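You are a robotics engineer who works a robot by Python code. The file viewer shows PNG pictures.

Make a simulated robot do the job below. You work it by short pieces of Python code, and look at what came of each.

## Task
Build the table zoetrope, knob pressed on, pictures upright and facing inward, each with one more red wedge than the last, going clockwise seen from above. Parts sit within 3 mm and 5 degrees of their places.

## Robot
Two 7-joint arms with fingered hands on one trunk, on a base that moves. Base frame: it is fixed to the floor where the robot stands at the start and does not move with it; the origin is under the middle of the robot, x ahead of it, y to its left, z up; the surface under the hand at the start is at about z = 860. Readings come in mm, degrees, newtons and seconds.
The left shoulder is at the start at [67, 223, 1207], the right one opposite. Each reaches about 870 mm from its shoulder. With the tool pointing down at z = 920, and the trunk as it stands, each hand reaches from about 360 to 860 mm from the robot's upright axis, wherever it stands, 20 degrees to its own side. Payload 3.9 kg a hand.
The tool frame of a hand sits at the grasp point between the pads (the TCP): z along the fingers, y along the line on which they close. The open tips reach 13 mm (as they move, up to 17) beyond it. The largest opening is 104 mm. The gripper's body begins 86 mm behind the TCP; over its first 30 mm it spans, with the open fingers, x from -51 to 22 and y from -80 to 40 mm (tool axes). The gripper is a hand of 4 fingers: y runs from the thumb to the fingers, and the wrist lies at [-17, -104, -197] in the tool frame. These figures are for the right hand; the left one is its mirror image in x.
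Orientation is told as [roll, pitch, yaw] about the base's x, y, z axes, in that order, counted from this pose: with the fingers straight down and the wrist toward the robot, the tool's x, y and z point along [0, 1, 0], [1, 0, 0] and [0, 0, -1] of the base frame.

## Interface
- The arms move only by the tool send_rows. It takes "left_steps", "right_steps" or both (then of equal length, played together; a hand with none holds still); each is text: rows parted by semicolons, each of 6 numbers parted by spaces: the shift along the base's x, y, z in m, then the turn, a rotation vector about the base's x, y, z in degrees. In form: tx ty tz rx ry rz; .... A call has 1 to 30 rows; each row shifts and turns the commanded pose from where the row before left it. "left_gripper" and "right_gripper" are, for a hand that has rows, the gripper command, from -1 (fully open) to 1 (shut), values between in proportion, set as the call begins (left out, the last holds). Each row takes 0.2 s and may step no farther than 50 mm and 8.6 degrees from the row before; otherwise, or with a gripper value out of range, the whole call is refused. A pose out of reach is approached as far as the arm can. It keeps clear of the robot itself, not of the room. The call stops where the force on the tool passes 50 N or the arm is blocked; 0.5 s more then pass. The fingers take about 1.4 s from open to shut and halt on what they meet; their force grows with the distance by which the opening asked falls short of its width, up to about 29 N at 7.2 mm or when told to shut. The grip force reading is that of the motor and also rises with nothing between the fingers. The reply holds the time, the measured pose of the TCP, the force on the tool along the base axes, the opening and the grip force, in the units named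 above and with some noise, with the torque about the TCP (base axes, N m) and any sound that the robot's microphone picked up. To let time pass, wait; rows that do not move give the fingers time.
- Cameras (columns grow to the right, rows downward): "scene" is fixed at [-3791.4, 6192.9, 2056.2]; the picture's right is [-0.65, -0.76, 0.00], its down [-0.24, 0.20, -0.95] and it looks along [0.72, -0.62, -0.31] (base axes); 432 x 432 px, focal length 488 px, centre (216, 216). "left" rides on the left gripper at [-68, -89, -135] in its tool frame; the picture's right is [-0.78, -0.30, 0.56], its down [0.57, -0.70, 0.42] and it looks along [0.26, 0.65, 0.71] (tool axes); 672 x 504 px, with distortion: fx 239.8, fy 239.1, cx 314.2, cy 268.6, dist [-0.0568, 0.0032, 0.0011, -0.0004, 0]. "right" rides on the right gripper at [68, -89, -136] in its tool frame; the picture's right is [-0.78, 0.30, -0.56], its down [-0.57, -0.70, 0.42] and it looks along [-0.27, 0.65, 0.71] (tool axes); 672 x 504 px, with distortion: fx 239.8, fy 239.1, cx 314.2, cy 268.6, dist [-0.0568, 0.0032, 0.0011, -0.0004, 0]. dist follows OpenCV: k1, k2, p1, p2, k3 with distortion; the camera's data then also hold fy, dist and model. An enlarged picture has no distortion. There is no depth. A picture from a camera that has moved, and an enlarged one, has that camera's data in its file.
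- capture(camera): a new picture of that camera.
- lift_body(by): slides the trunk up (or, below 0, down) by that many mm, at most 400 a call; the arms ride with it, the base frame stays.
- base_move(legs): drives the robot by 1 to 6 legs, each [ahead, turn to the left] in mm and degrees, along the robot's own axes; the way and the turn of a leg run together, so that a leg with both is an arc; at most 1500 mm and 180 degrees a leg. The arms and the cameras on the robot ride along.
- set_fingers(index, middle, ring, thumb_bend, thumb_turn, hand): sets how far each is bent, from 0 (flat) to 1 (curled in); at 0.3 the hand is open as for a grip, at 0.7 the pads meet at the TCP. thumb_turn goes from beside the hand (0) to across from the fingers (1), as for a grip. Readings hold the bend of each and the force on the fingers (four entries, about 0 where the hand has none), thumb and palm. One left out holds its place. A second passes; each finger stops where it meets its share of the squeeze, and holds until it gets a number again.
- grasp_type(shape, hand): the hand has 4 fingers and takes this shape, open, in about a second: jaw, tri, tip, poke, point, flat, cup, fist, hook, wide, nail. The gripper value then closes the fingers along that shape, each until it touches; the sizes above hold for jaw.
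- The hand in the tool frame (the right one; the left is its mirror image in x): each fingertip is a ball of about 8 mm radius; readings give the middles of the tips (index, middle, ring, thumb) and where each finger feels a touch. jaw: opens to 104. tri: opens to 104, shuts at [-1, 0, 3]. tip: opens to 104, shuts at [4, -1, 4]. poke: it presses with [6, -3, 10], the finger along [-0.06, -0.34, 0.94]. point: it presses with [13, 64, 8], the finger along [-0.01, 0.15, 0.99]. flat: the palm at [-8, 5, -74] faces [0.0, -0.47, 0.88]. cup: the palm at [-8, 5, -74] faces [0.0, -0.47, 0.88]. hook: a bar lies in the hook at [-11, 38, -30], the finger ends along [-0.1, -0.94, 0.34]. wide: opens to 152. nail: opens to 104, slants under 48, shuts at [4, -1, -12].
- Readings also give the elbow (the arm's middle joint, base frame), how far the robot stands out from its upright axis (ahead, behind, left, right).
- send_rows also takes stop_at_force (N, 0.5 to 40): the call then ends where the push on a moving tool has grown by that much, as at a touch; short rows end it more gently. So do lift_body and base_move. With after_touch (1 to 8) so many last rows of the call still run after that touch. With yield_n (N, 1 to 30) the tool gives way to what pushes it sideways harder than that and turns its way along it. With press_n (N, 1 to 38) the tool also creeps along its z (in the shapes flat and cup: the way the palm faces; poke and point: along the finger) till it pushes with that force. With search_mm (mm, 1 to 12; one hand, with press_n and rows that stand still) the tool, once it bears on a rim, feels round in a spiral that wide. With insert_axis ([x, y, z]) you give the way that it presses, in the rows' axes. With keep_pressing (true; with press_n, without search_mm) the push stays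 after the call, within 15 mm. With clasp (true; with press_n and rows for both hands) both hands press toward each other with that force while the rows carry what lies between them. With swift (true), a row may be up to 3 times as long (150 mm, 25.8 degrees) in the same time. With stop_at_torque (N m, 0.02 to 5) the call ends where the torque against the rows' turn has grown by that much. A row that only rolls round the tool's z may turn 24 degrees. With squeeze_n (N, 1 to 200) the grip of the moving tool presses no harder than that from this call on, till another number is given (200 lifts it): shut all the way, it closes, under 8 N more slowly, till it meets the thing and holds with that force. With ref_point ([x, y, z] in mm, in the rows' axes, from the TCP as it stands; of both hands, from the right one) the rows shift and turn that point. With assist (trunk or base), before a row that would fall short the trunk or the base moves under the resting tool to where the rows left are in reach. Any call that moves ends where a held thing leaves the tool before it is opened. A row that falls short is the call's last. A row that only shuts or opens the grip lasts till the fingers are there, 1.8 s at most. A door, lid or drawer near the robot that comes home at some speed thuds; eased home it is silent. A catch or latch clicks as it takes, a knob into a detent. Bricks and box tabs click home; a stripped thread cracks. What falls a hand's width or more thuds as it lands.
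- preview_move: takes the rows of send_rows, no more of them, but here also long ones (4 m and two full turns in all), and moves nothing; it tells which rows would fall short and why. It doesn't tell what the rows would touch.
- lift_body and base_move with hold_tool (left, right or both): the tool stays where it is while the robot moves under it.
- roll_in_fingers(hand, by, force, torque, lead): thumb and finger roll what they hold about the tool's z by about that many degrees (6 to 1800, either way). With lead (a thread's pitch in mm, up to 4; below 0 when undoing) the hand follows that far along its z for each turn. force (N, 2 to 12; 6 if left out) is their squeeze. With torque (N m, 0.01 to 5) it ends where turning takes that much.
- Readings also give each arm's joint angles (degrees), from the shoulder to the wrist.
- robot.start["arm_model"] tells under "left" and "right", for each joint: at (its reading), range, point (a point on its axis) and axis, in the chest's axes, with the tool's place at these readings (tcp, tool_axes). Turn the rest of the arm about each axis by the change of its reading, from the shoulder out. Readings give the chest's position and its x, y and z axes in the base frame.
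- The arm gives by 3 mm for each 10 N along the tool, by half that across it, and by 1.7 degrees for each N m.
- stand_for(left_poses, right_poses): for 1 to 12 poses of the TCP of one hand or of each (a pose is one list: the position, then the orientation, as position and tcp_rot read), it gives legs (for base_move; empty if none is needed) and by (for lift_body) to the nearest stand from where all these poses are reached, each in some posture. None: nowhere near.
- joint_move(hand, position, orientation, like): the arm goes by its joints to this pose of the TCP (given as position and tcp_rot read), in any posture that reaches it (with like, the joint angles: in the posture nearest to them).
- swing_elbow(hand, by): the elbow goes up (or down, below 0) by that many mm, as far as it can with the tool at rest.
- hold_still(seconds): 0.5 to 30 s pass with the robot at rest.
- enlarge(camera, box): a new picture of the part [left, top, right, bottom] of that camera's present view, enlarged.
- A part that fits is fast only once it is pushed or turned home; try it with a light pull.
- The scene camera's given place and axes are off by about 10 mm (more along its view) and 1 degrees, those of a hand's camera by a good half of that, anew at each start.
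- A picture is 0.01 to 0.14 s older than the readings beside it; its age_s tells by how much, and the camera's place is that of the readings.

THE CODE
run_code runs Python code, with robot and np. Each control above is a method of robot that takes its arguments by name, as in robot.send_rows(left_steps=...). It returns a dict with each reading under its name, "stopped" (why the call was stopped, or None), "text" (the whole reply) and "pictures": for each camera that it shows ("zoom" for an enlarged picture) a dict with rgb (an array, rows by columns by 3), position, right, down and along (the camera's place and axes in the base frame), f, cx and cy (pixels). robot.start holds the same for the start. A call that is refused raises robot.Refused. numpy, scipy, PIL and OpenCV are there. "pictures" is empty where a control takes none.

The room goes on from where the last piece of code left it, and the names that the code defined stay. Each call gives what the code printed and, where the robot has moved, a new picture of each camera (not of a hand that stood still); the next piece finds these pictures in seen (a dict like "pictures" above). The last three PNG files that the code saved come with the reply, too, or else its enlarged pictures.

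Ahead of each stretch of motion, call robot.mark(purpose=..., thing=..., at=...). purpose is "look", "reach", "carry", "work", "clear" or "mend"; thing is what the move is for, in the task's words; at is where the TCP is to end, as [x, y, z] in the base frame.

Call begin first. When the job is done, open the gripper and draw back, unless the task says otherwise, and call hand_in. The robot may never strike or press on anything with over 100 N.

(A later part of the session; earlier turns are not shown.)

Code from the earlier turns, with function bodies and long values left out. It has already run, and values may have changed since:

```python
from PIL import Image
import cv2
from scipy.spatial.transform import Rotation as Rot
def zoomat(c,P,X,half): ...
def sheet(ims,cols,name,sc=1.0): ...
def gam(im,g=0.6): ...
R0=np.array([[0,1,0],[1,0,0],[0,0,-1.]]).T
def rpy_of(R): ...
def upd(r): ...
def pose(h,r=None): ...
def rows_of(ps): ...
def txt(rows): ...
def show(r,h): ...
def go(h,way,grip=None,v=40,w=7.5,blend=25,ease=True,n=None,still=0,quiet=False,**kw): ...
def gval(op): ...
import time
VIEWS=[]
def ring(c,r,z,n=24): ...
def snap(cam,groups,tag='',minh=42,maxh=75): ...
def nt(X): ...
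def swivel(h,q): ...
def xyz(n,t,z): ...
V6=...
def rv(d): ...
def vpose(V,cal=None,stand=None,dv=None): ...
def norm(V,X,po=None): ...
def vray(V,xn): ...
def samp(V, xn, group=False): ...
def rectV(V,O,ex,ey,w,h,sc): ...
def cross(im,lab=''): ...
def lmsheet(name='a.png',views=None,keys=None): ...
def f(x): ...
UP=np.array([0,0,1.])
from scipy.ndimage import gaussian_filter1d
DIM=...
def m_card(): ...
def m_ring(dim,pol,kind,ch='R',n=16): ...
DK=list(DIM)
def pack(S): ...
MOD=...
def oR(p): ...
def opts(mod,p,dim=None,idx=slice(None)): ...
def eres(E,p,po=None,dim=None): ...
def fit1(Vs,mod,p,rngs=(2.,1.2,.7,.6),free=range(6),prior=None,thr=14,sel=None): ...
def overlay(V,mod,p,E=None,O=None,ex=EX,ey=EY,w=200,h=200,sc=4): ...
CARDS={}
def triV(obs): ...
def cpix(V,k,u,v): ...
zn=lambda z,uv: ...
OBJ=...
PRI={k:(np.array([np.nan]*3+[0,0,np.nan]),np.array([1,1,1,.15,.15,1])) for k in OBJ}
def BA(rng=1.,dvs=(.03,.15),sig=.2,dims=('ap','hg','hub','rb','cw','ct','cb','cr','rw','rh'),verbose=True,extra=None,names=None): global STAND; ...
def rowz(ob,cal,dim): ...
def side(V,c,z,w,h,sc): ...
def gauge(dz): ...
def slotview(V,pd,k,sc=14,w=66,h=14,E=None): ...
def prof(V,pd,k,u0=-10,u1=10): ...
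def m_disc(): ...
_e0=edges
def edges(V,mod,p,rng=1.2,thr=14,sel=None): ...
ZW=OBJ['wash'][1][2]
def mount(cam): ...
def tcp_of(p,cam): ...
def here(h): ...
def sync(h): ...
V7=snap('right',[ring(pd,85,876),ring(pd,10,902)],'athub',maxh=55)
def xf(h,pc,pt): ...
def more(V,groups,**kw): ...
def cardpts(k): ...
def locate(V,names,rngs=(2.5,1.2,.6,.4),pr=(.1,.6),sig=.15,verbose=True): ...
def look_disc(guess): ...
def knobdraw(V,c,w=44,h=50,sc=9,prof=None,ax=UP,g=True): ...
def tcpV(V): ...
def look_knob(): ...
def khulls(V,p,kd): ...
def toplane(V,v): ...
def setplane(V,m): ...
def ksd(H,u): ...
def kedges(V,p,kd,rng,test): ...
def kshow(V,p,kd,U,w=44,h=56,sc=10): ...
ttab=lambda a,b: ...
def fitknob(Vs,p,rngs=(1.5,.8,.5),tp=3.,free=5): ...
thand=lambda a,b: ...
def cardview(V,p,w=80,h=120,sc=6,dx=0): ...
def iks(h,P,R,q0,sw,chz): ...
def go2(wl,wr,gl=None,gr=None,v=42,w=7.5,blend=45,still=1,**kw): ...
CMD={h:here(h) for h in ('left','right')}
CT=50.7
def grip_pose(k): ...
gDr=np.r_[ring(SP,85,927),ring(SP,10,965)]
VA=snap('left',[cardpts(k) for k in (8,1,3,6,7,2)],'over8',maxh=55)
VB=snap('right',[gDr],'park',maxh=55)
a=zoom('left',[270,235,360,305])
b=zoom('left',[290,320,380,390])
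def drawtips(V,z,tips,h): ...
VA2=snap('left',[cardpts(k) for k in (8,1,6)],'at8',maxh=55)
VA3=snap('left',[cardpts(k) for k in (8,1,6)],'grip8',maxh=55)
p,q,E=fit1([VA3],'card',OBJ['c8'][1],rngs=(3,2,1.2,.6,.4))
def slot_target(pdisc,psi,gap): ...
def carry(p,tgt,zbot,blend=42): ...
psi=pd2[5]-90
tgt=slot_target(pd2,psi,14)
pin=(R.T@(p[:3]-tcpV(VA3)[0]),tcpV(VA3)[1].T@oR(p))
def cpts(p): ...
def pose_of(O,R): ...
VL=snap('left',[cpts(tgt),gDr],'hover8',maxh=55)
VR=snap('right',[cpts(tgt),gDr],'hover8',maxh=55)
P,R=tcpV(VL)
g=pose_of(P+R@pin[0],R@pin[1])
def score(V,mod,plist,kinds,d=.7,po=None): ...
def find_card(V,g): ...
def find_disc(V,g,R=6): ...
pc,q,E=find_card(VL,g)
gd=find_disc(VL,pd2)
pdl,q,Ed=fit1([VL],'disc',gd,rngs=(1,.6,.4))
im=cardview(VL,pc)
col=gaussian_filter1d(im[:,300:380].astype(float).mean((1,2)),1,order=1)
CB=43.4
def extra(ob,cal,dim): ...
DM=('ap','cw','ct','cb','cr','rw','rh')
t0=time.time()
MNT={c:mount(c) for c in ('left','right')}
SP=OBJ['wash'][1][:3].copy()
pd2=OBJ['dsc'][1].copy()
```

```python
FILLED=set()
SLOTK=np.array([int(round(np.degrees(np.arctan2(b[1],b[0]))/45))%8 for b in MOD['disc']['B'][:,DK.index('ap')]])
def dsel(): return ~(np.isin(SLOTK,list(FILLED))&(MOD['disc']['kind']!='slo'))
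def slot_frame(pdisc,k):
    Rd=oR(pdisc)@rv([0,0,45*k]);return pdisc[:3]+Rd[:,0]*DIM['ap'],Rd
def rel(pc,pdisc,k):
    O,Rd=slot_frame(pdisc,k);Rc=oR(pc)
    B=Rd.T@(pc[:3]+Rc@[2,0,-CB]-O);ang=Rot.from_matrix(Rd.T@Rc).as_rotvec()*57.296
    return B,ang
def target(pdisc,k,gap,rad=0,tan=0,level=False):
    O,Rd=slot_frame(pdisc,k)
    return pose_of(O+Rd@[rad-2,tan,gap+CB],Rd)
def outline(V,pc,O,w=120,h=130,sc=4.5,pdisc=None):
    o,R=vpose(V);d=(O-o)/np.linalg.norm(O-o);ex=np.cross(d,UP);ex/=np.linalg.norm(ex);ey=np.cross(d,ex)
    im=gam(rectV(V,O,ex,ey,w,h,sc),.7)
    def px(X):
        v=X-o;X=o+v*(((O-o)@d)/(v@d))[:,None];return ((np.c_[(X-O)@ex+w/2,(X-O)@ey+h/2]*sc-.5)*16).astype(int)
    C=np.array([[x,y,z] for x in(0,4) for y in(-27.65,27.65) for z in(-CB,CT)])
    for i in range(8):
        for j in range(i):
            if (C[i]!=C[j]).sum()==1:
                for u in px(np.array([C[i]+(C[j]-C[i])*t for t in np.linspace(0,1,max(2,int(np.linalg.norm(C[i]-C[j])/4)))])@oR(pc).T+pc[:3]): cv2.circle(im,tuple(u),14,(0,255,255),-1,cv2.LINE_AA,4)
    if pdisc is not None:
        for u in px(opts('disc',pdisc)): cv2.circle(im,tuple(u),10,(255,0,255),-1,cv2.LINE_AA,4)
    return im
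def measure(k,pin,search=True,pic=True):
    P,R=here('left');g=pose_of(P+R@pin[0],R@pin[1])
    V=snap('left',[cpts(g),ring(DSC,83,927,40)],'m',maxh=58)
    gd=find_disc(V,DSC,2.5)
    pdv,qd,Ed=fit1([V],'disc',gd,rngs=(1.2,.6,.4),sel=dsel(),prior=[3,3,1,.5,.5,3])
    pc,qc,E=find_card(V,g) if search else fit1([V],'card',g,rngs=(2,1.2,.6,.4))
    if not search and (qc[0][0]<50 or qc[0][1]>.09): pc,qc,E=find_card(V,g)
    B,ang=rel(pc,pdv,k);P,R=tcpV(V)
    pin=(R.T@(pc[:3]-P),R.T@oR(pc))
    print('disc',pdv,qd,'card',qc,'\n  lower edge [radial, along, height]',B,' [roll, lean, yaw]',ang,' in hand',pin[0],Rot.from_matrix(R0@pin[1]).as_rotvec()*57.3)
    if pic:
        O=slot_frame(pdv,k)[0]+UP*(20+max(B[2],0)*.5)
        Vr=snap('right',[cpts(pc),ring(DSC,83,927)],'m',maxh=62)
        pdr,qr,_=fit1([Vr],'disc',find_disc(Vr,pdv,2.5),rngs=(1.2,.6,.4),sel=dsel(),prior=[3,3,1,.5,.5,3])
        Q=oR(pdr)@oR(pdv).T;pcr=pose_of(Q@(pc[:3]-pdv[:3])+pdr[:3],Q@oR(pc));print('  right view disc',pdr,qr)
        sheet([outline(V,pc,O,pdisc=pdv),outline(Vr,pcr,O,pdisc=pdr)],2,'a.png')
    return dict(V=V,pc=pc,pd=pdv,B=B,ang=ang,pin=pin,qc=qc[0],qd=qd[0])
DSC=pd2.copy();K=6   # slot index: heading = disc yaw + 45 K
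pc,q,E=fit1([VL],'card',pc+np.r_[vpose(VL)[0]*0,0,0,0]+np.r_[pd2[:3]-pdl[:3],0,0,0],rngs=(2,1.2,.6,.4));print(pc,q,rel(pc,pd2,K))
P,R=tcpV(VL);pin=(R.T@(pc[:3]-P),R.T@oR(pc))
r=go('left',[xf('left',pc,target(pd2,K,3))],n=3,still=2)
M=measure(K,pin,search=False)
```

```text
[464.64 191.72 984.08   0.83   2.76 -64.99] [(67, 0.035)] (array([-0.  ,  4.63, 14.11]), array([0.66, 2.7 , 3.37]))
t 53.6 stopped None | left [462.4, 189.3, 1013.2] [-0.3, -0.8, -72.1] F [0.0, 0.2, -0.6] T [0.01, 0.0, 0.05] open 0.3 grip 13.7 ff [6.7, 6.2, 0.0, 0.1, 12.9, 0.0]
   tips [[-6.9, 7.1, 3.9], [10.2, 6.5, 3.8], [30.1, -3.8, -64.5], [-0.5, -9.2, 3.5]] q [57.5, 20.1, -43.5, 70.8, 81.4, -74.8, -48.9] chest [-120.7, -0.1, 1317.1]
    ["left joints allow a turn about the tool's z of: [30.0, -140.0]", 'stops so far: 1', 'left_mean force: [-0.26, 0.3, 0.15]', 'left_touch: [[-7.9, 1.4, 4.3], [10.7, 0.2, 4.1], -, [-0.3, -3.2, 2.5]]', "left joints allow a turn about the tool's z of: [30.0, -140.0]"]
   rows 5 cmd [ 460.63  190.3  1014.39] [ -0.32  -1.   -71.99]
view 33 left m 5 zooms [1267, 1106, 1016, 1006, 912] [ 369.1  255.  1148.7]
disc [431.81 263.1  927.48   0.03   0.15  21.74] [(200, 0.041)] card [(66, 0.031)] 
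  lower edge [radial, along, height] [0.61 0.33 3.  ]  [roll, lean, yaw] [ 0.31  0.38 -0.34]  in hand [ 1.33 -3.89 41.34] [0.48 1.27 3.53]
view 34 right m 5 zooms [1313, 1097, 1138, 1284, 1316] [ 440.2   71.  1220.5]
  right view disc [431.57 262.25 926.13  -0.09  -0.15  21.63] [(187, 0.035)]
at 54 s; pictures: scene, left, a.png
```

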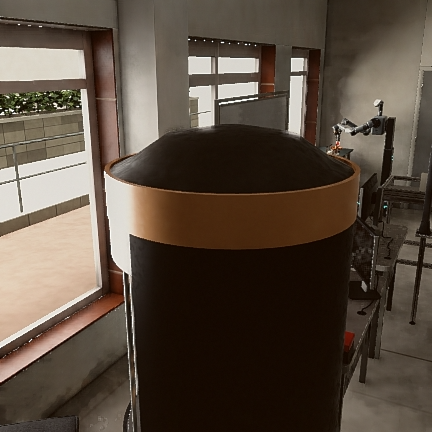

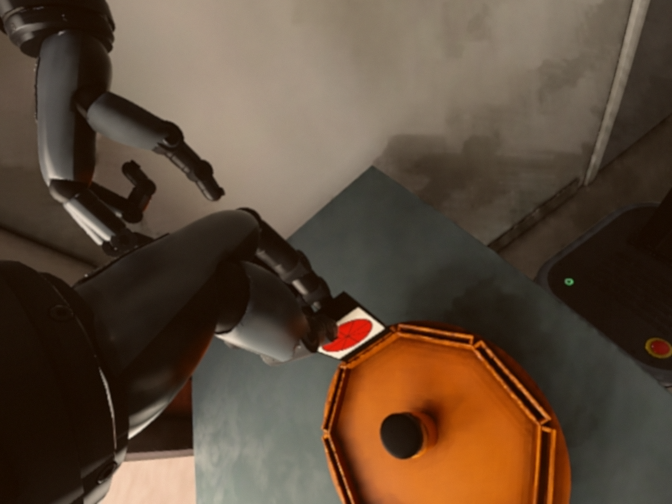

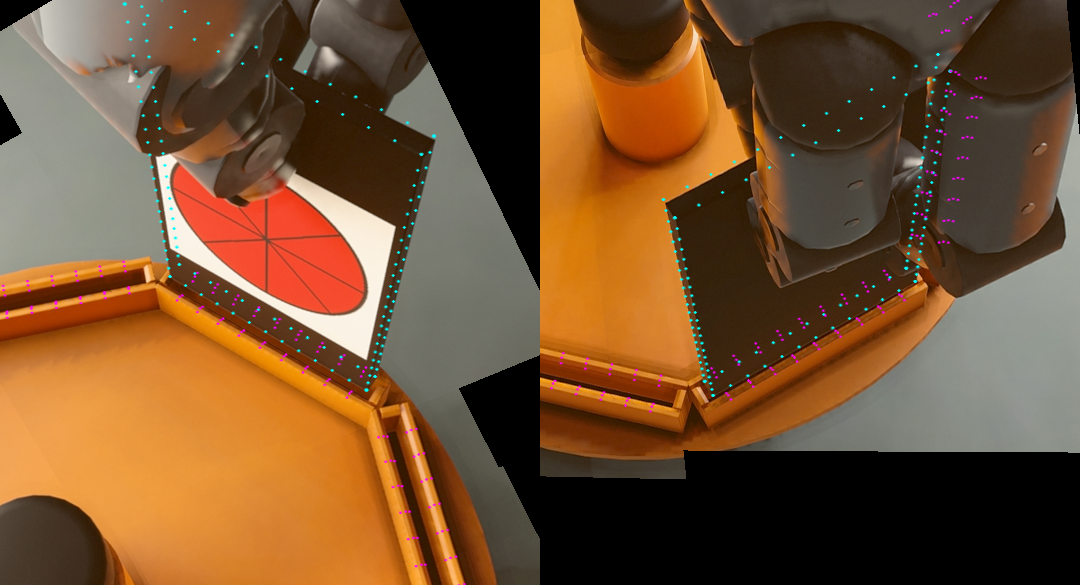

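```python
def insert(M,k,extra=1.2,lim=3.):
    P,R=CMD['left'];B=M['B'];Rd=slot_frame(M['pd'],k)[1]
    c=-Rd@[B[0],B[1],0]*.8;depth=B[2]+12+extra
    ps=[(P,R),(P+c-UP*.8,R)];n=int(np.ceil((depth-.8)/2.6))
    ps+=[(P+c-UP*(.8+(depth-.8)*(i+1)/n),R) for i in range(n)]
    r=upd(robot.send_rows(left_steps=txt(rows_of(ps)),stop_at_force=lim));show(r,'left')
    CMD['left']=ps[-1] if not r['stopped'] else pose('left')
    return r
robot.mark(purpose='work',thing='card 8 into its slot',at=[float(x) for x in (CMD['left'][0]-UP*15).round()])
r=insert(M,K)
M2=measure(K,M['pin'],search=False)
```

```text
t 55.3 stopped None | left [461.2, 189.7, 998.9] [-0.3, -0.8, -72.1] F [0.0, -0.8, 1.4] T [-0.01, 0.02, 0.01] open 0.3 grip 13.9 ff [7.0, 6.3, 0.0, 0.1, 13.1, 0.1]
   tips [[-6.9, 7.1, 3.9], [10.2, 6.5, 3.8], [30.1, -3.8, -64.5], [-0.5, -9.2, 3.5]] q [56.7, 19.5, -44.0, 69.4, 81.0, -73.7, -50.3] chest [-120.8, -0.1, 1317.1]
    ["left joints allow a turn about the tool's z of: [30.0, -140.0]", 'stops so far: 1', 'left_touch: [[-8.0, 2.0, 3.3], [10.2, 1.2, 4.9], -, [0.3, -3.7, 2.9]]', "left joints allow a turn about the tool's z of: [30.0, -140.0]"]
view 35 left m 5 zooms [1267, 1069, 975, 964, 873] [ 368.7  256.3 1133.8]
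disc [432.99 264.73 927.53   0.23   0.55  21.16] [(232, 0.134)] card [(66, 0.032)] 
  lower edge [radial, along, height] [  0.65  -0.05 -11.43]  [roll, lean, yaw] [0.81 0.06 0.2 ]  in hand [ 1.33 -3.81 41.24] [0.47 1.15 3.57]
view 36 right m 5 zooms [1313, 1097, 1138, 1284, 1316] [ 440.1   71.  1220.6]
  right view disc [432.73 261.21 928.84   0.28   0.62  22.22] [(141, 0.074)]
at 55 s; pictures: scene, left, a.png
```

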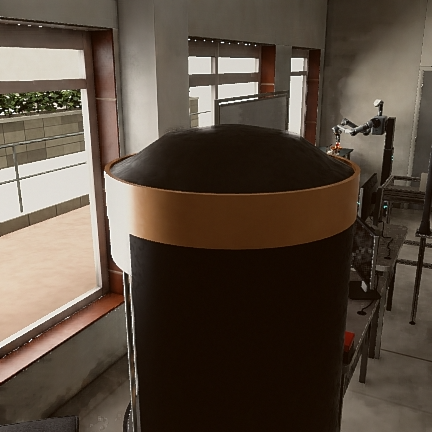

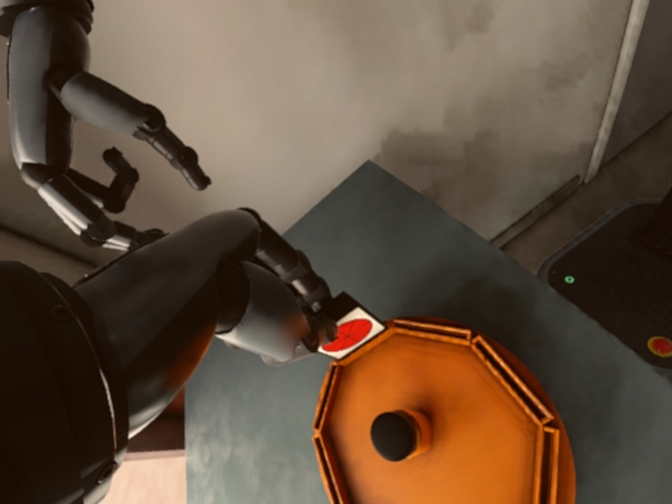

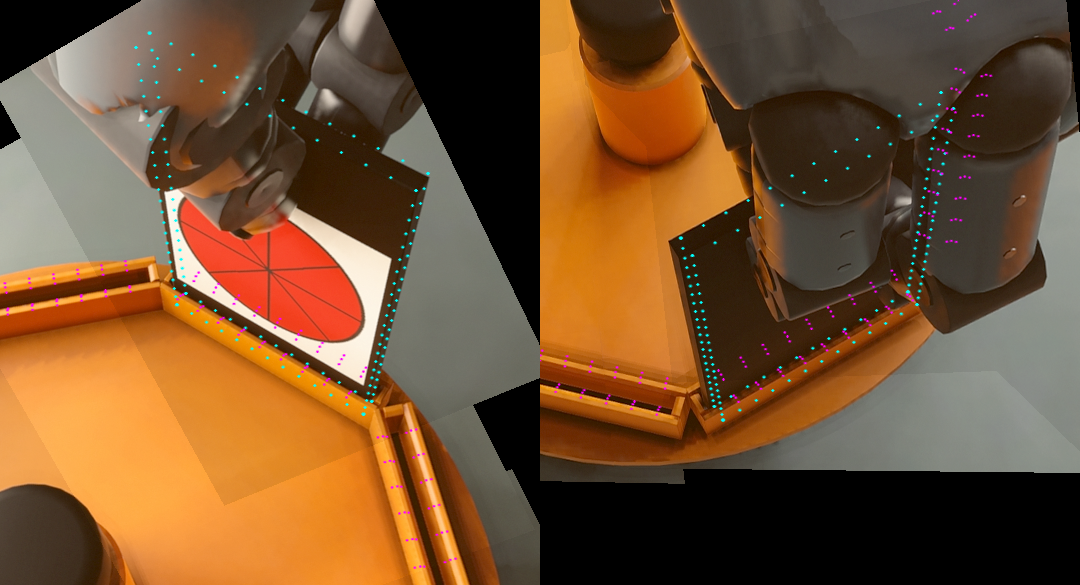

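```python
def fit_disc(V,g,yaws=(0,),tilts=((0,0),),verbose=False):
    best=None
    for dy in yaws:
        for tl in tilts:
            g2=g.copy();g2[5]+=dy;g2[3:5]+=tl;g2=find_disc(V,g2,2.5)
            p,q,E=fit1([V],'disc',g2,rngs=(1.2,.6,.4,.4),sel=dsel(),prior=[3,3,1,.5,.5,3])
            n=(abs(eres(E[0],p))<.1).sum()
            if verbose:print(p,q,n)
            if best is None or n>best[0]:best=(n,p,q)
            if q[0][1] is not None and q[0][1]<.06 and n>110 and not verbose:return p,q
    return best[1],best[2]
TL=((0,0),(.6,0),(-.6,0),(0,.6),(0,-.6))
FILLED.add(K)
pdv,qd=fit_disc(M2['V'],DSC,tilts=TL,verbose=True);print(rel(M2['pc'],pdv,K))
print(tcpV(VA2)[0]-[325.64,588.57,991.72],tcpV(M['V'])[0]-[460.63,190.3,1014.39],M['pin'][0]+M['pin'][1]@[2,0,38.7])
```

```text
[432.99 264.72 927.54   0.24   0.56  21.14] [(221, 0.139)] 120
[433.   264.69 927.59   0.28   0.61  21.13] [(219, 0.135)] 121
[433.   264.69 927.59   0.27   0.61  21.12] [(216, 0.131)] 121
[433.   264.7  927.57   0.26   0.6   21.13] [(220, 0.137)] 123
[432.4  263.55 928.04   1.23  -0.14  21.57] [(191, 0.049)] 175
(array([ -0.03,   0.22, -10.58]), array([ 0.12, -0.94, -0.21]))
[ 1.01 -2.64  1.6 ] [-0.16 -2.02  0.87] [ 1.16 -1.03  2.7 ]
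at 55 s; pictures: none, as the robot has not moved
```

```python
def wallview(V,pdisc,k,off,w=70,h=26,sc=12):
    O,Rd=slot_frame(pdisc,k);im=gam(rectV(V,O+Rd[:,0]*off-Rd[:,2]*8,Rd[:,1]*np.sign(off),-Rd[:,2],w,h,sc),.8)
    col=gaussian_filter1d(im[:,300:540].astype(float).mean((1,2)),1.5,order=1)
    print(V['id'],k,off,[(round(5-(i+.5)/sc,1),round(col[i],1)) for i in range(1,len(col)-1) if abs(col[i])>1 and abs(col[i])>=max(abs(col[i-1]),abs(col[i+1]))])
    return im
pV=fit1([VIEWS[12]],'disc',[432.6,261.6,982.4,-.15,.1,20.1],rngs=(2,1.2,.6,.4));print(pV[:2])
ims=[wallview(VIEWS[12],pV[0],3,4.5),wallview(VIEWS[12],pV[0],7,-4.5),wallview(V7,OBJ['disc'][1],1,-4.5),wallview(V6,OBJ['disc'][1],0,-4.5)]
sheet(ims,1,'a.png')
for V in (VA,VA2):
  for k in ('c1','c6'):
    p=OBJ[k][1];R=oR(p);im=gam(rectV(V,p[:3]+R@[1.5,0,CT],-R[:,1],-R[:,0],70,12,20),.6)
    col=gaussian_filter1d(im[:,500:900].astype(float).mean((1,2)),2,order=1)
    print(k,[(round(7.5-(i+.5)/20,2),round(col[i],1)) for i in range(1,len(col)-1) if abs(col[i])>.7 and abs(col[i])>=max(abs(col[i-1]),abs(col[i+1]))])
O,Rd=slot_frame(pdv,0)
zs=[zoomat('left',M2['V']['full'],slot_frame(pdv,k)[0]+Rd[:,2]*-3+slot_frame(pdv,k)[1][:,1]*u,22) for k,u in ((5,20),(4,0),(6,-24),(3,0))]
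sheet([gam(z['rgb']) for z in zs],2,'b.png')
```

```text
(array([433.  , 261.56, 983.05,  -0.13,   0.06,  20.07]), [(213, 0.059)])
12 3 4.5 [(4.3, np.float64(-6.5)), (1.1, np.float64(17.4)), (-0.0, np.float64(-10.0)), (-10.0, np.float64(-1.2)), (-11.2, np.float64(-1.1)), (-11.9, np.float64(4.0)), (-13.5, np.float64(1.2)), (-14.0, np.float64(1.1)), (-20.5, np.float64(-7.1))]
12 7 -4.5 [(4.4, np.float64(-7.1)), (2.8, np.float64(-9.7)), (0.8, np.float64(16.5)), (-0.0, np.float64(-12.1)), (-16.0, np.float64(-1.0))]
7 1 -4.5 [(2.9, np.float64(-2.2)), (2.2, np.float64(27.1)), (1.5, np.float64(-7.9)), (-0.0, np.float64(-13.8)), (-12.1, np.float64(-1.4))]
6 0 -4.5 [(2.5, np.float64(-1.2)), (1.9, np.float64(16.8)), (1.4, np.float64(-2.1)), (-0.0, np.float64(-9.5)), (-19.1, np.float64(1.7))]
c1 [(3.58, np.float64(-14.5)), (3.12, np.float64(-2.2)), (0.42, np.float64(-4.5)), (-0.38, np.float64(1.6))]
c6 [(3.52, np.float64(-13.4)), (0.33, np.float64(-3.7)), (-0.42, np.float64(1.5))]
c1 [(3.47, np.float64(-14.3)), (3.03, np.float64(-2.1)), (0.38, np.float64(-5.1)), (-0.53, np.float64(1.0))]
c6 [(3.38, np.float64(-14.8)), (0.28, np.float64(-3.7)), (-0.62, np.float64(1.0))]
at 55 s; pictures: a.png, b.png
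```

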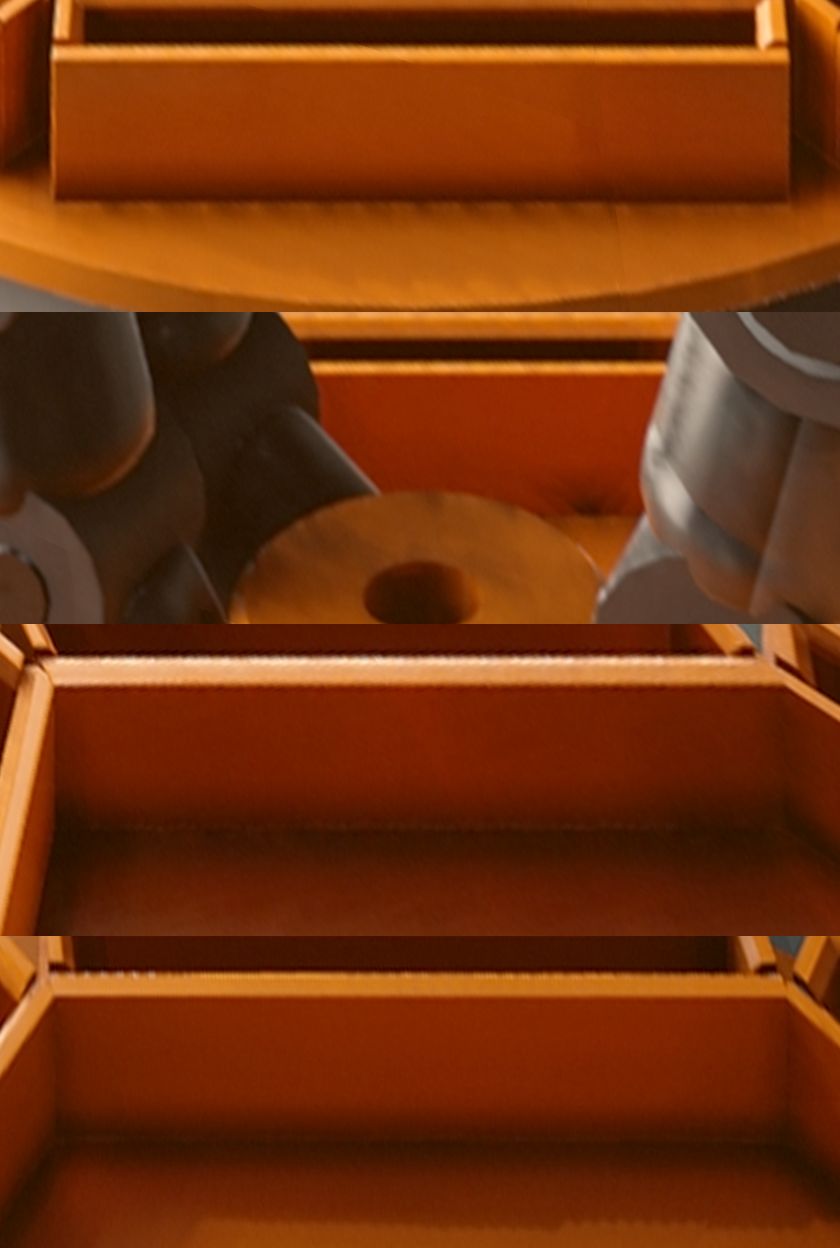

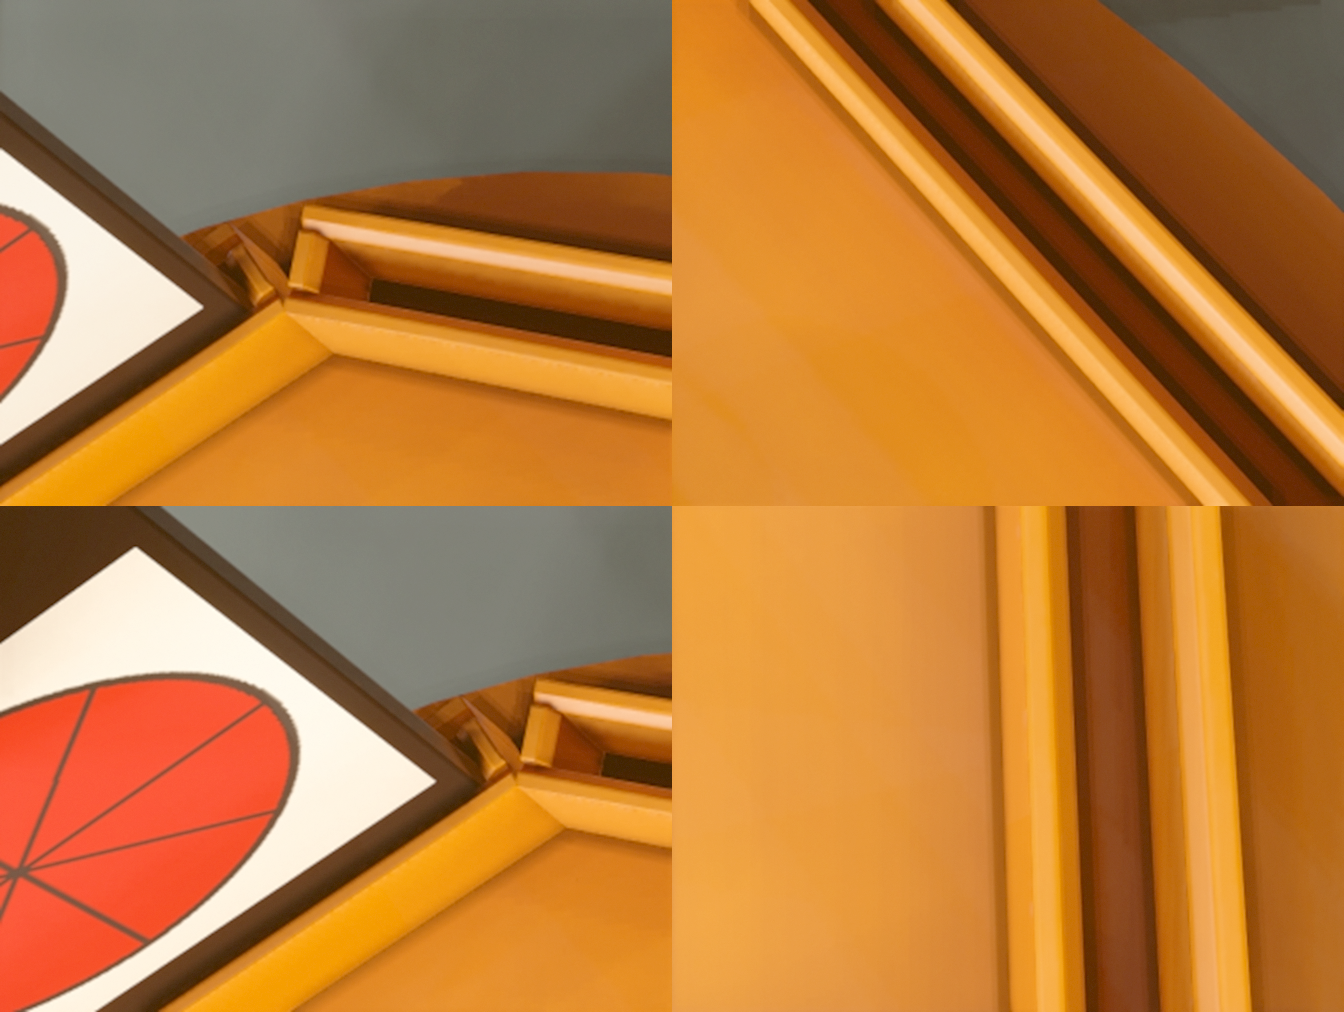

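```python
robot.mark(purpose='clear',thing='card 8',at=[float(x) for x in (CMD['left'][0]+UP*45).round()])
r=upd(robot.send_rows(left_steps='0 0 0 0 0 0',left_gripper=gval(28)));show(r,'left')
def settled(k,pc,pic=True):
    V=snap('left',[cpts(pc),ring(DSC,83,927,40)],'rest',maxh=58)
    pdv,qd=fit_disc(V,DSC,tilts=TL,yaws=(0,1,-1))
    pl=[]
    for a in np.arange(-5,5.1,.5):
        for dz in (0,1,-1):
            O,Rd=slot_frame(pdv,k);Rc=Rd@rv([0,a,0]);pl.append(pose_of(O+Rd@[0,0,-11.3+dz]-Rc@[2,0,-CB],Rc))
    g=pl[int(score(V,'card',pl,['cream'],1.).argmax())]
    p,q,E=fit1([V],'card',g,rngs=(1.5,1,.6,.4));B,ang=rel(p,pdv,k)
    print('disc',pdv,qd,'card',q,'\n  lower edge [radial, along, height]',B,' [roll, lean, yaw]',ang)
    if pic:Image.fromarray(outline(V,p,slot_frame(pdv,k)[0]+UP*20,pdisc=pdv)).save('a.png')
    return pdv,p,B,ang
pdv,pc,B,ang=settled(K,M2['pc'])
```

```text
t 56.9 stopped None | left [461.2, 190.1, 997.6] [-0.3, -0.8, -72.1] F [0.3, -0.5, 0.2] T [0.01, -0.02, 0.01] open 26.4 grip 0.1 ff [0.0, 0.0, 0.1, 0.0, 0.0, 0.1]
   tips [[-9.5, 22.2, 4.1], [10.6, 22.0, 3.8], [29.9, -6.9, -53.9], [0.2, -22.8, 2.5]] q [56.7, 19.4, -44.0, 69.4, 80.9, -73.7, -50.3] chest [-120.8, 0.0, 1317.1]
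    ["left joints allow a turn about the tool's z of: [30.0, -140.0]", 'stops so far: 1', 'left_mean force: [-0.07, 0.04, 0.33]', "left joints allow a turn about the tool's z of: [30.0, -140.0]"]
view 37 left rest 5 zooms [1260, 1069, 975, 967, 875] [ 368.   255.5 1133.7]
disc [431.56 262.66 928.6    1.29  -0.02  21.55] [(189, 0.045)] card [(56, 0.021)] 
  lower edge [radial, along, height] [ -0.15   0.14 -10.37]  [roll, lean, yaw] [0.15 2.32 0.03]
at 57 s; pictures: scene, left, a.png
```

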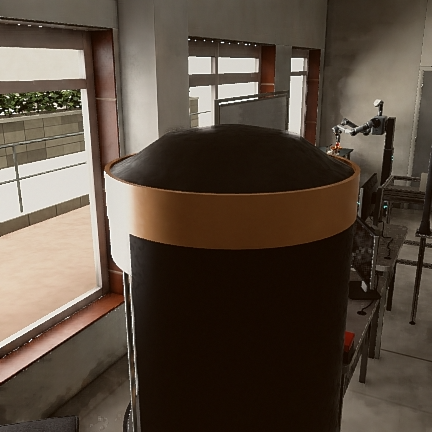

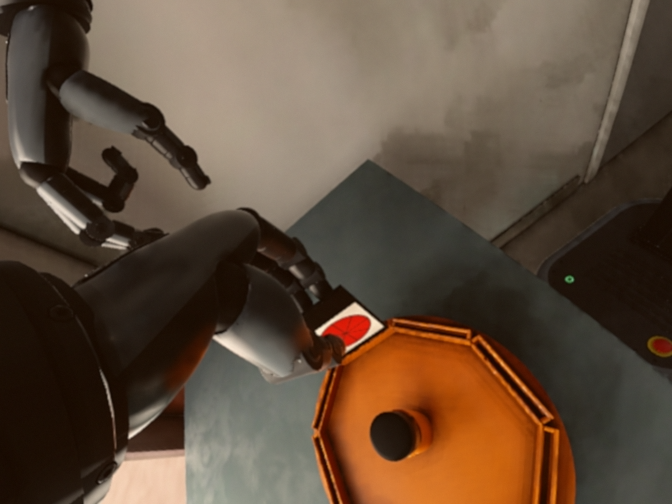

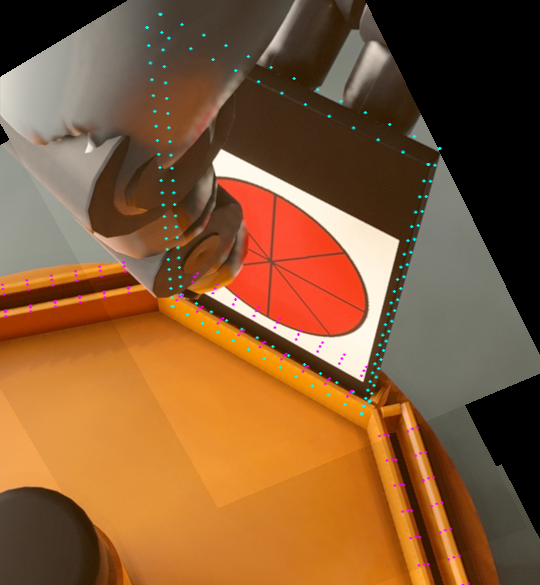

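```python
DSC=pdv.copy();DSC[:3]=pd2[:3]
PLACED={8:K}
PIN=(M['pin'][0].copy(),M['pin'][1].copy())
OFFR=np.array([1.0,-2.6,1.6])
def hand_for(k):
    p=OBJ['c%d'%k][1];a=Rot.from_matrix(R0@PIN[1]).as_rotvec();a[0]=0
    Rin=R0.T@Rot.from_rotvec(a).as_matrix();R=oR(p)@Rin.T
    G=p[:3]+oR(p)@[2,0,38.7];return G-R@np.array([0.5,-1.0,3.0]),R
def others(k):
    rem=[j for j in CARDS if j not in PLACED and j!=k]
    back=[j for j in rem if j in (3,8,1,6)]
    return back
def reach(k,up=58):
    P,R=CMD['left'];Ph,Rh=hand_for(k);Pc=Ph-OFFR;H=max(P[2]+up,1050)
    robot.mark(purpose='reach',thing='picture card with %d red wedge%s'%(k,'s'*(k>1)),at=[float(x) for x in Pc.round()])
    way=[(P+UP*28,R),(np.r_[P[:2],H],R),(np.r_[Pc[:2],H],Rh),(Pc+UP*26,Rh),(Pc,Rh)]
    r=go('left',way,v=42,w=8,blend=45,still=2)
    V=snap('left',[cardpts(k)],'at%d'%k,maxh=60)
    p,q,E=fit1([V],'card',OBJ['c%d'%k][1],rngs=(2.5,1.2,.6,.4),prior=[2,2,2,.3,1,.5]);P,R=tcpV(V)
    G=R.T@(p[:3]+oR(p)@[2,0,38.7]-P);print('card',p,q,'grip point in tool',G,'off',P-Pc+OBJ['c%d'%k][1][:3]-p[:3])
    Image.fromarray(outline(V,p,p[:3]+UP*10)).save('a.png')
    return V,p,G
print(hand_for(7)[0],rpy_of(hand_for(7)[1]))
V,p,G=reach(7)
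```

```text
[279.64 480.93 954.22] [ 0.17 -1.35 18.61]
t 60.6 stopped None | left [278.0, 482.6, 953.5] [-0.1, -1.2, 18.7] F [-0.4, -1.1, 0.8] T [0.02, 0.0, 0.01] open 26.9 grip 0.0 ff [0.0, 0.1, 0.0, 0.0, 0.0, 0.0]
   tips [[-9.5, 22.2, 4.1], [10.6, 22.0, 3.8], [29.9, -6.9, -53.9], [0.2, -22.8, 2.5]] q [5.0, 53.5, -23.9, 114.2, 28.2, -58.8, 37.1] chest [-120.7, 0.4, 1315.9]
    ["left joints allow a turn about the tool's z of: [210.0, -130.0]", 'stops so far: 1', 'left_mean force: [0.3, -0.02, -0.3]', "left joints allow a turn about the tool's z of: [210.0, -130.0]"]
   rows 18 cmd [278.64 483.53 952.62] [ 0.17 -1.35 18.61]
view 38 left at7 1 zooms [1393] [ 212.5  389.6 1085.9]
card [277.31 480.19 911.76  -0.02  -0.07  22.  ] [(58, 0.025)] grip point in tool [-1.61  0.01  2.68] off [-0.65 -0.81  1.25]
at 61 s; pictures: scene, left, a.png
```

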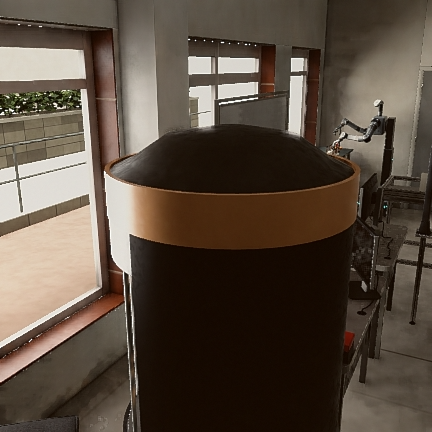

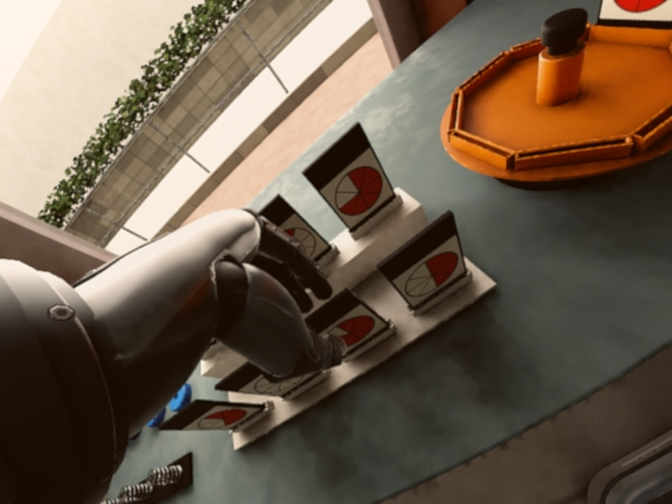

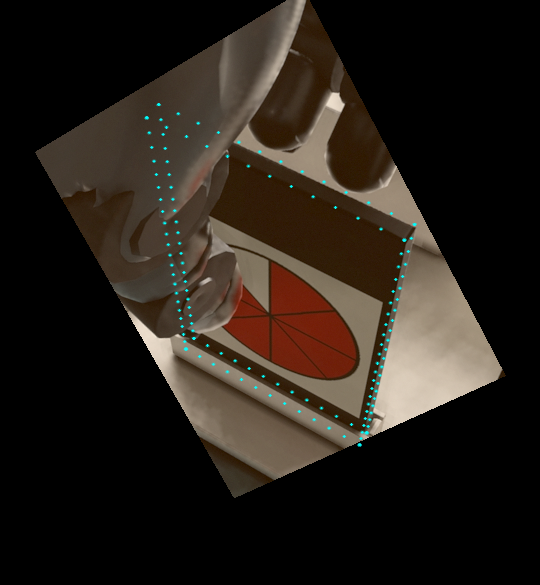

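```python
OFFR=np.array([0.2,-1.5,1.4])
def disc_now(g=None):
    global DSC
    Vr=snap('right',[ring(DSC,83,927,40)],'d',maxh=62)
    p,q=fit_disc(Vr,DSC if g is None else g,tilts=TL,yaws=(0,1,-1,2,-2));print('disc by right camera',p,q)
    DSC=p.copy();DSC[:3]=SP+UP*16.0-oR(p)[:,2]*0+np.r_[oR(p)[:2,2]*-5,0];return Vr
def fetch(k,K,tan=10,gap=14,rad=0,zbot=1018):
    r=upd(robot.send_rows(left_steps='0 0 0 0 0 0',left_gripper=1,squeeze_n=14));show(r,'left')
    V=snap('left',[cardpts(k)],'grip',maxh=60)
    p,q,E=fit1([V],'card',OBJ['c%d'%k][1],rngs=(3,2,1.2,.6,.4));P,R=tcpV(V)
    pin=(R.T@(p[:3]-P),R.T@oR(p));print('gripped',p,q,pin[0],Rot.from_matrix(R0@pin[1]).as_rotvec()*57.3)
    assert r['left_opening']<6 and min(r['left_finger forces'][:2])>1.5 and q[0][0]>45
    disc_now()
    # expected pose in the hand once free of the rack: the last card's turn about this grip point
    G=pin[0]+pin[1]@[2,0,38.7];a=Rot.from_matrix(R0@PIN[1]).as_rotvec();a[0]=Rot.from_matrix(R0@pin[1]).as_rotvec()[0]
    Rin=R0.T@Rot.from_rotvec(a).as_matrix();pin2=(G-Rin@[2,0,38.7],Rin)
    P,R=CMD['left'];tg=target(DSC,K,gap,rad,tan);Rt=oR(tg)@Rin.T;Pt=tg[:3]-Rt@pin2[0]-OFFD
    robot.mark(purpose='carry',thing='picture card with %d red wedge%s'%(k,'s'*(k>1)),at=[float(x) for x in (Pt+target(DSC,K,-11)[:3]-tg[:3]).round()])
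    H=zbot+CB+41.3;up=oR(p)[:,2]
    way=[(P+up*22,R),(np.r_[(P+up*22)[:2],H],R)]
    way+=[(np.r_[Pt[:2],H],Rt),(Pt,Rt)] if H-Pt[2]>5 else [(Pt,Rt)]
    r=go('left',way,v=40,w=8,blend=42,still=2)
    return measure(K,pin2)
def measure(k,pin,search=True,pic=True):
    P,R=here('left');g=pose_of(P+R@pin[0],R@pin[1])
    V=snap('left',[cpts(g),ring(DSC,83,927,40)],'m',maxh=58)
    pdv,qd=fit_disc(V,DSC,tilts=TL,yaws=(0,1,-1))
    pc,qc,E=find_card(V,g) if search else fit1([V],'card',g,rngs=(2,1.2,.6,.4))
    if not search and (qc[0][0]<50 or qc[0][1]>.07): pc,qc,E=find_card(V,g)
    B,ang=rel(pc,pdv,k);P,R=tcpV(V)
    pin=(R.T@(pc[:3]-P),R.T@oR(pc));off=P-CMD['left'][0]+DSC[:3]-pdv[:3]
    print('disc',pdv,qd,'card',qc,'off',off,'\n  lower edge [radial, along, height]',B,' [roll, lean, yaw]',ang,' in hand',pin[0],Rot.from_matrix(R0@pin[1]).as_rotvec()*57.3)
    if pic:
        O=slot_frame(pdv,k)[0]+UP*(20+max(B[2],0)*.5)
        Vr=snap('right',[cpts(pc),ring(DSC,83,927)],'m',maxh=62)
        g2=DSC.copy();g2[3:]=pdv[3:];pdr,qr=fit_disc(Vr,g2,tilts=TL)
        Q=oR(pdr)@oR(pdv).T;pcr=pose_of(Q@(pc[:3]-pdv[:3])+pdr[:3],Q@oR(pc));print('  right view disc',pdr,qr)
        sheet([outline(V,pc,O,pdisc=pdv),outline(Vr,pcr,O,pdisc=pdr)],2,'a.png')
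    return dict(V=V,pc=pc,pd=pdv,B=B,ang=ang,pin=pin,qc=qc[0],qd=qd[0],off=off)
OFFD=np.array([0,-2.,1.])
K=7;M=fetch(7,K)
```

```text
t 62.5 stopped None | left [278.0, 482.9, 953.9] [0.0, -1.2, 18.7] F [0.0, 0.2, -0.1] T [-0.01, -0.02, 0.01] open 1.7 grip 13.6 ff [7.2, 5.7, 0.0, 0.0, 12.8, 0.0]
   tips [[-7.3, 7.2, 4.1], [11.0, 5.2, 3.7], [30.2, -6.7, -60.4], [0.1, -8.5, 2.7]] q [5.0, 53.5, -23.9, 114.2, 28.2, -58.9, 37.1] chest [-120.6, 0.5, 1315.9]
    ["left joints allow a turn about the tool's z of: [210.0, -130.0]", 'stops so far: 1', 'left_mean force: [0.01, -0.07, 0.12]', 'left_touch: [[-8.4, 1.3, 3.0], [10.8, 1.6, 2.9], -, [1.0, -2.6, 2.4]]', "left joints allow a turn about the tool's z of: [210.0, -130.0]"]
view 39 left grip 1 zooms [1393] [ 212.6  389.7 1086.2]
gripped [276.88 479.88 913.21  -0.51  -0.5   21.83] [(68, 0.024)] [-2.11 -3.4  40.3 ] [-0.41  0.67  3.22]
view 40 right d 4 zooms [1097, 1139, 1284, 1317] [ 440.1   71.2 1220.6]
disc by right camera [431.69 262.08 926.16   1.15  -0.21  21.48] [(297, 0.028)]
t 66.1 stopped None | left [510.7, 240.8, 1022.7] [1.4, -0.6, -27.2] F [0.9, 0.3, -0.8] T [-0.01, -0.02, 0.01] open 1.2 grip 14.2 ff [7.1, 5.6, 0.0, 0.0, 12.6, 0.0]
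   tips [[-7.3, 7.2, 4.1], [11.0, 5.2, 3.7], [29.4, -4.6, -64.4], [0.1, -8.5, 2.7]] q [54.0, 24.1, -46.9, 78.1, 53.1, -61.1, 0.9] chest [-120.3, -0.0, 1315.9]
    ["left joints allow a turn about the tool's z of: [50.0, -120.0]", 'stops so far: 1', 'left_mean force: [0.1, -0.11, -0.54]', 'left_touch: [[-8.0, 0.9, 4.5], [11.3, 1.8, 2.1], -, [1.1, -2.2, 2.6]]', "left joints allow a turn about the tool's z of: [50.0, -120.0]"]
   rows 17 cmd [ 509.78  242.1  1022.88] [  1.36  -0.52 -27.07]
view 41 left m 5 zooms [1260, 1059, 967, 937, 860] [ 397.3  219.4 1155. ]
disc [433.04 263.37 927.56   1.18  -0.17  21.56] [(186, 0.042)] card [(32, 0.015)] off [-0.2  -1.85 -0.38] 
  lower edge [radial, along, height] [-1.62  9.38 12.51]  [roll, lean, yaw] [-0.57  0.92 -1.33]  in hand [-2.32 -4.48 40.39] [-1.11  2.26  2.4 ]
view 42 right m 5 zooms [1111, 1097, 1138, 1284, 1316] [ 440.3   70.8 1220.5]
  right view disc [431.67 261.93 926.28   1.18  -0.17  21.52] [(286, 0.039)]
at 66 s; pictures: scene, left, a.png
```

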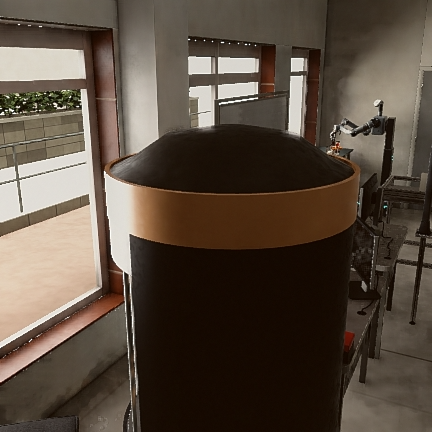

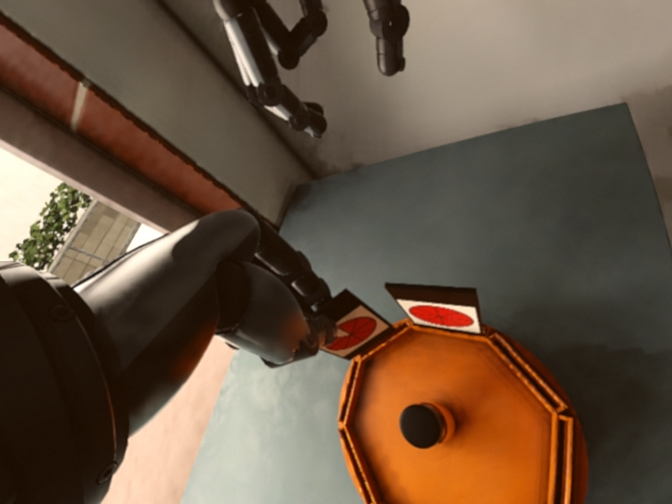

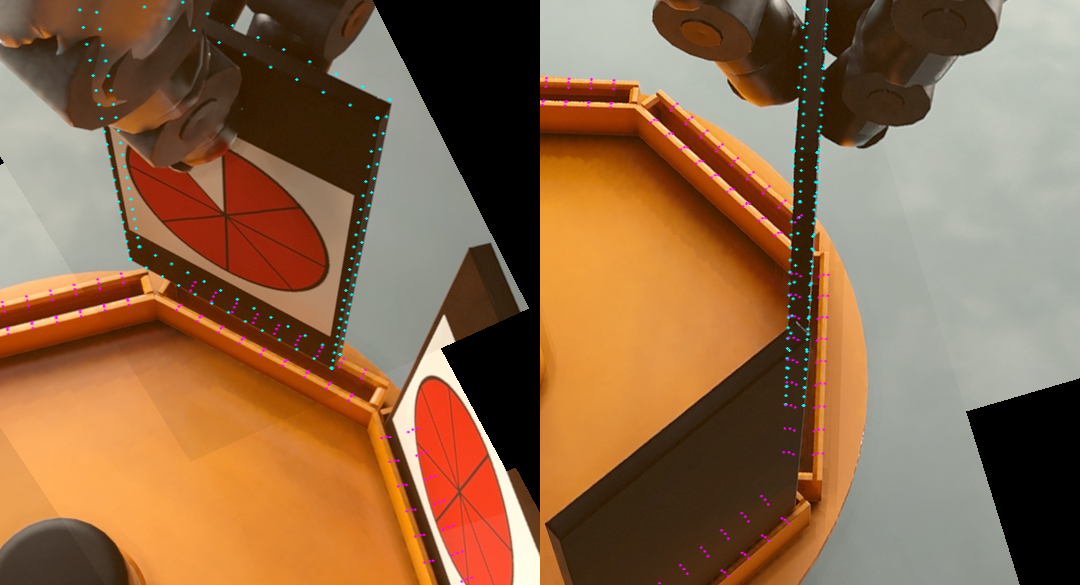

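```python
co=_e0.__code__
_e0.__code__=co.replace(co_consts=tuple(0.56 if (isinstance(c,float) and c==0.7) else c for c in co.co_consts))
print([c for c in _e0.__code__.co_consts if isinstance(c,float)])
pc,q,E=fit1([M['V']],'card',M['pc'],rngs=(1,.6,.4));print(q,rel(pc,M['pd'],K));M['pc']=pc
def align(M,K,gap=2.8):
    d=np.linalg.norm(M['B']-[0,0,gap])
    Pt,Rt=xf('left',M['pc'],target(M['pd'],K,gap))
    r=go('left',[(Pt,Rt)],n=3 if d<25 else None,v=30,still=2,quiet=True)
    print('t',r['t'],r['stopped'],r['left_force'])
    return measure(K,M['pin'],search=False)
def good(M): return abs(M['B'][0])+abs(M['ang'][2])*.48<1.05 and abs(M['B'][1])<1.1 and abs(M['ang'][1])<1.3 and abs(M['ang'][0])<1.2 and M['qc'][0]>48 and M['qd'][1]<.065
def seat(M,k,K):
    global DSC
    robot.mark(purpose='work',thing='card %d into its slot'%k,at=[float(x) for x in (CMD['left'][0]-UP*(M['B'][2]+11)).round()])
    DSC[3:]=M['pd'][3:]
    r=insert(M,K,extra=0.2);FILLED.add(K)
    return measure(K,M['pin'],search=False)
M=align(M,K)
if good(M): M2=seat(M,7,K)
```

```text
[0.17, 0.5, 0.501, 0.05, 1.2, 0.3, 2.0, 1e-09, 1.5, 0.56]
[(68, 0.014)] (array([-1.59,  9.41, 12.46]), array([-0.55,  0.92, -1.29]))
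t 67.2 None [0.2, 0.5, 0.1]
view 43 left m 5 zooms [1245, 1116, 1012, 997, 905] [ 391.   207.3 1143.7]
disc [431.92 263.27 927.35   1.29  -0.22  21.63] [(168, 0.041)] card [(68, 0.013)] off [ 0.16 -1.87  0.18] 
  lower edge [radial, along, height] [-0.09  0.05  3.44]  [roll, lean, yaw] [-0.1   0.22 -0.26]  in hand [-2.31 -4.48 40.43] [-1.1   2.29  2.42]
view 44 right m 5 zooms [1120, 1097, 1138, 1284, 1316] [ 440.4   71.  1220.3]
  right view disc [431.66 261.95 926.3    1.17  -0.18  21.52] [(286, 0.048)]
t 68.9 stopped None | left [506.1, 231.8, 998.9] [2.1, -1.3, -26.1] F [-0.5, -0.1, 3.1] T [0.01, 0.02, 0.0] open 1.2 grip 14.1 ff [7.3, 5.5, 0.0, 0.0, 13.0, 0.0]
   tips [[-7.3, 7.2, 4.1], [11.0, 5.2, 3.7], [29.4, -4.6, -64.4], [0.1, -8.5, 2.7]] q [51.6, 23.5, -49.4, 78.6, 49.3, -57.6, 3.7] chest [-120.3, -0.7, 1318.9]
    ["left joints allow a turn about the tool's z of: [50.0, -110.0]", 'stops so far: 1', 'left_touch: [[-7.2, 1.0, 3.6], [11.2, 0.8, 1.0], -, [1.6, -2.5, 1.4]]', "left joints allow a turn about the tool's z of: [50.0, -110.0]"]
view 45 left m 5 zooms [1245, 1057, 971, 955, 867] [ 390.5  207.5 1129.1]
disc [432.   263.01 927.6    1.13   0.31  21.55] [(155, 0.048)] card [(67, 0.013)] off [-0.14 -1.4   1.26] 
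  lower edge [radial, along, height] [ -0.24  -0.1  -10.56]  [roll, lean, yaw] [ 0.12 -0.04 -0.3 ]  in hand [-2.49 -4.57 40.2 ] [-1.44  2.41  2.32]
view 46 right m 5 zooms [1162, 1097, 1138, 1284, 1316] [ 440.    71.  1220.7]
  right view disc [431.56 262.05 926.26   1.12   0.24  21.44] [(248, 0.041)]
at 69 s; pictures: scene, left, a.png
```

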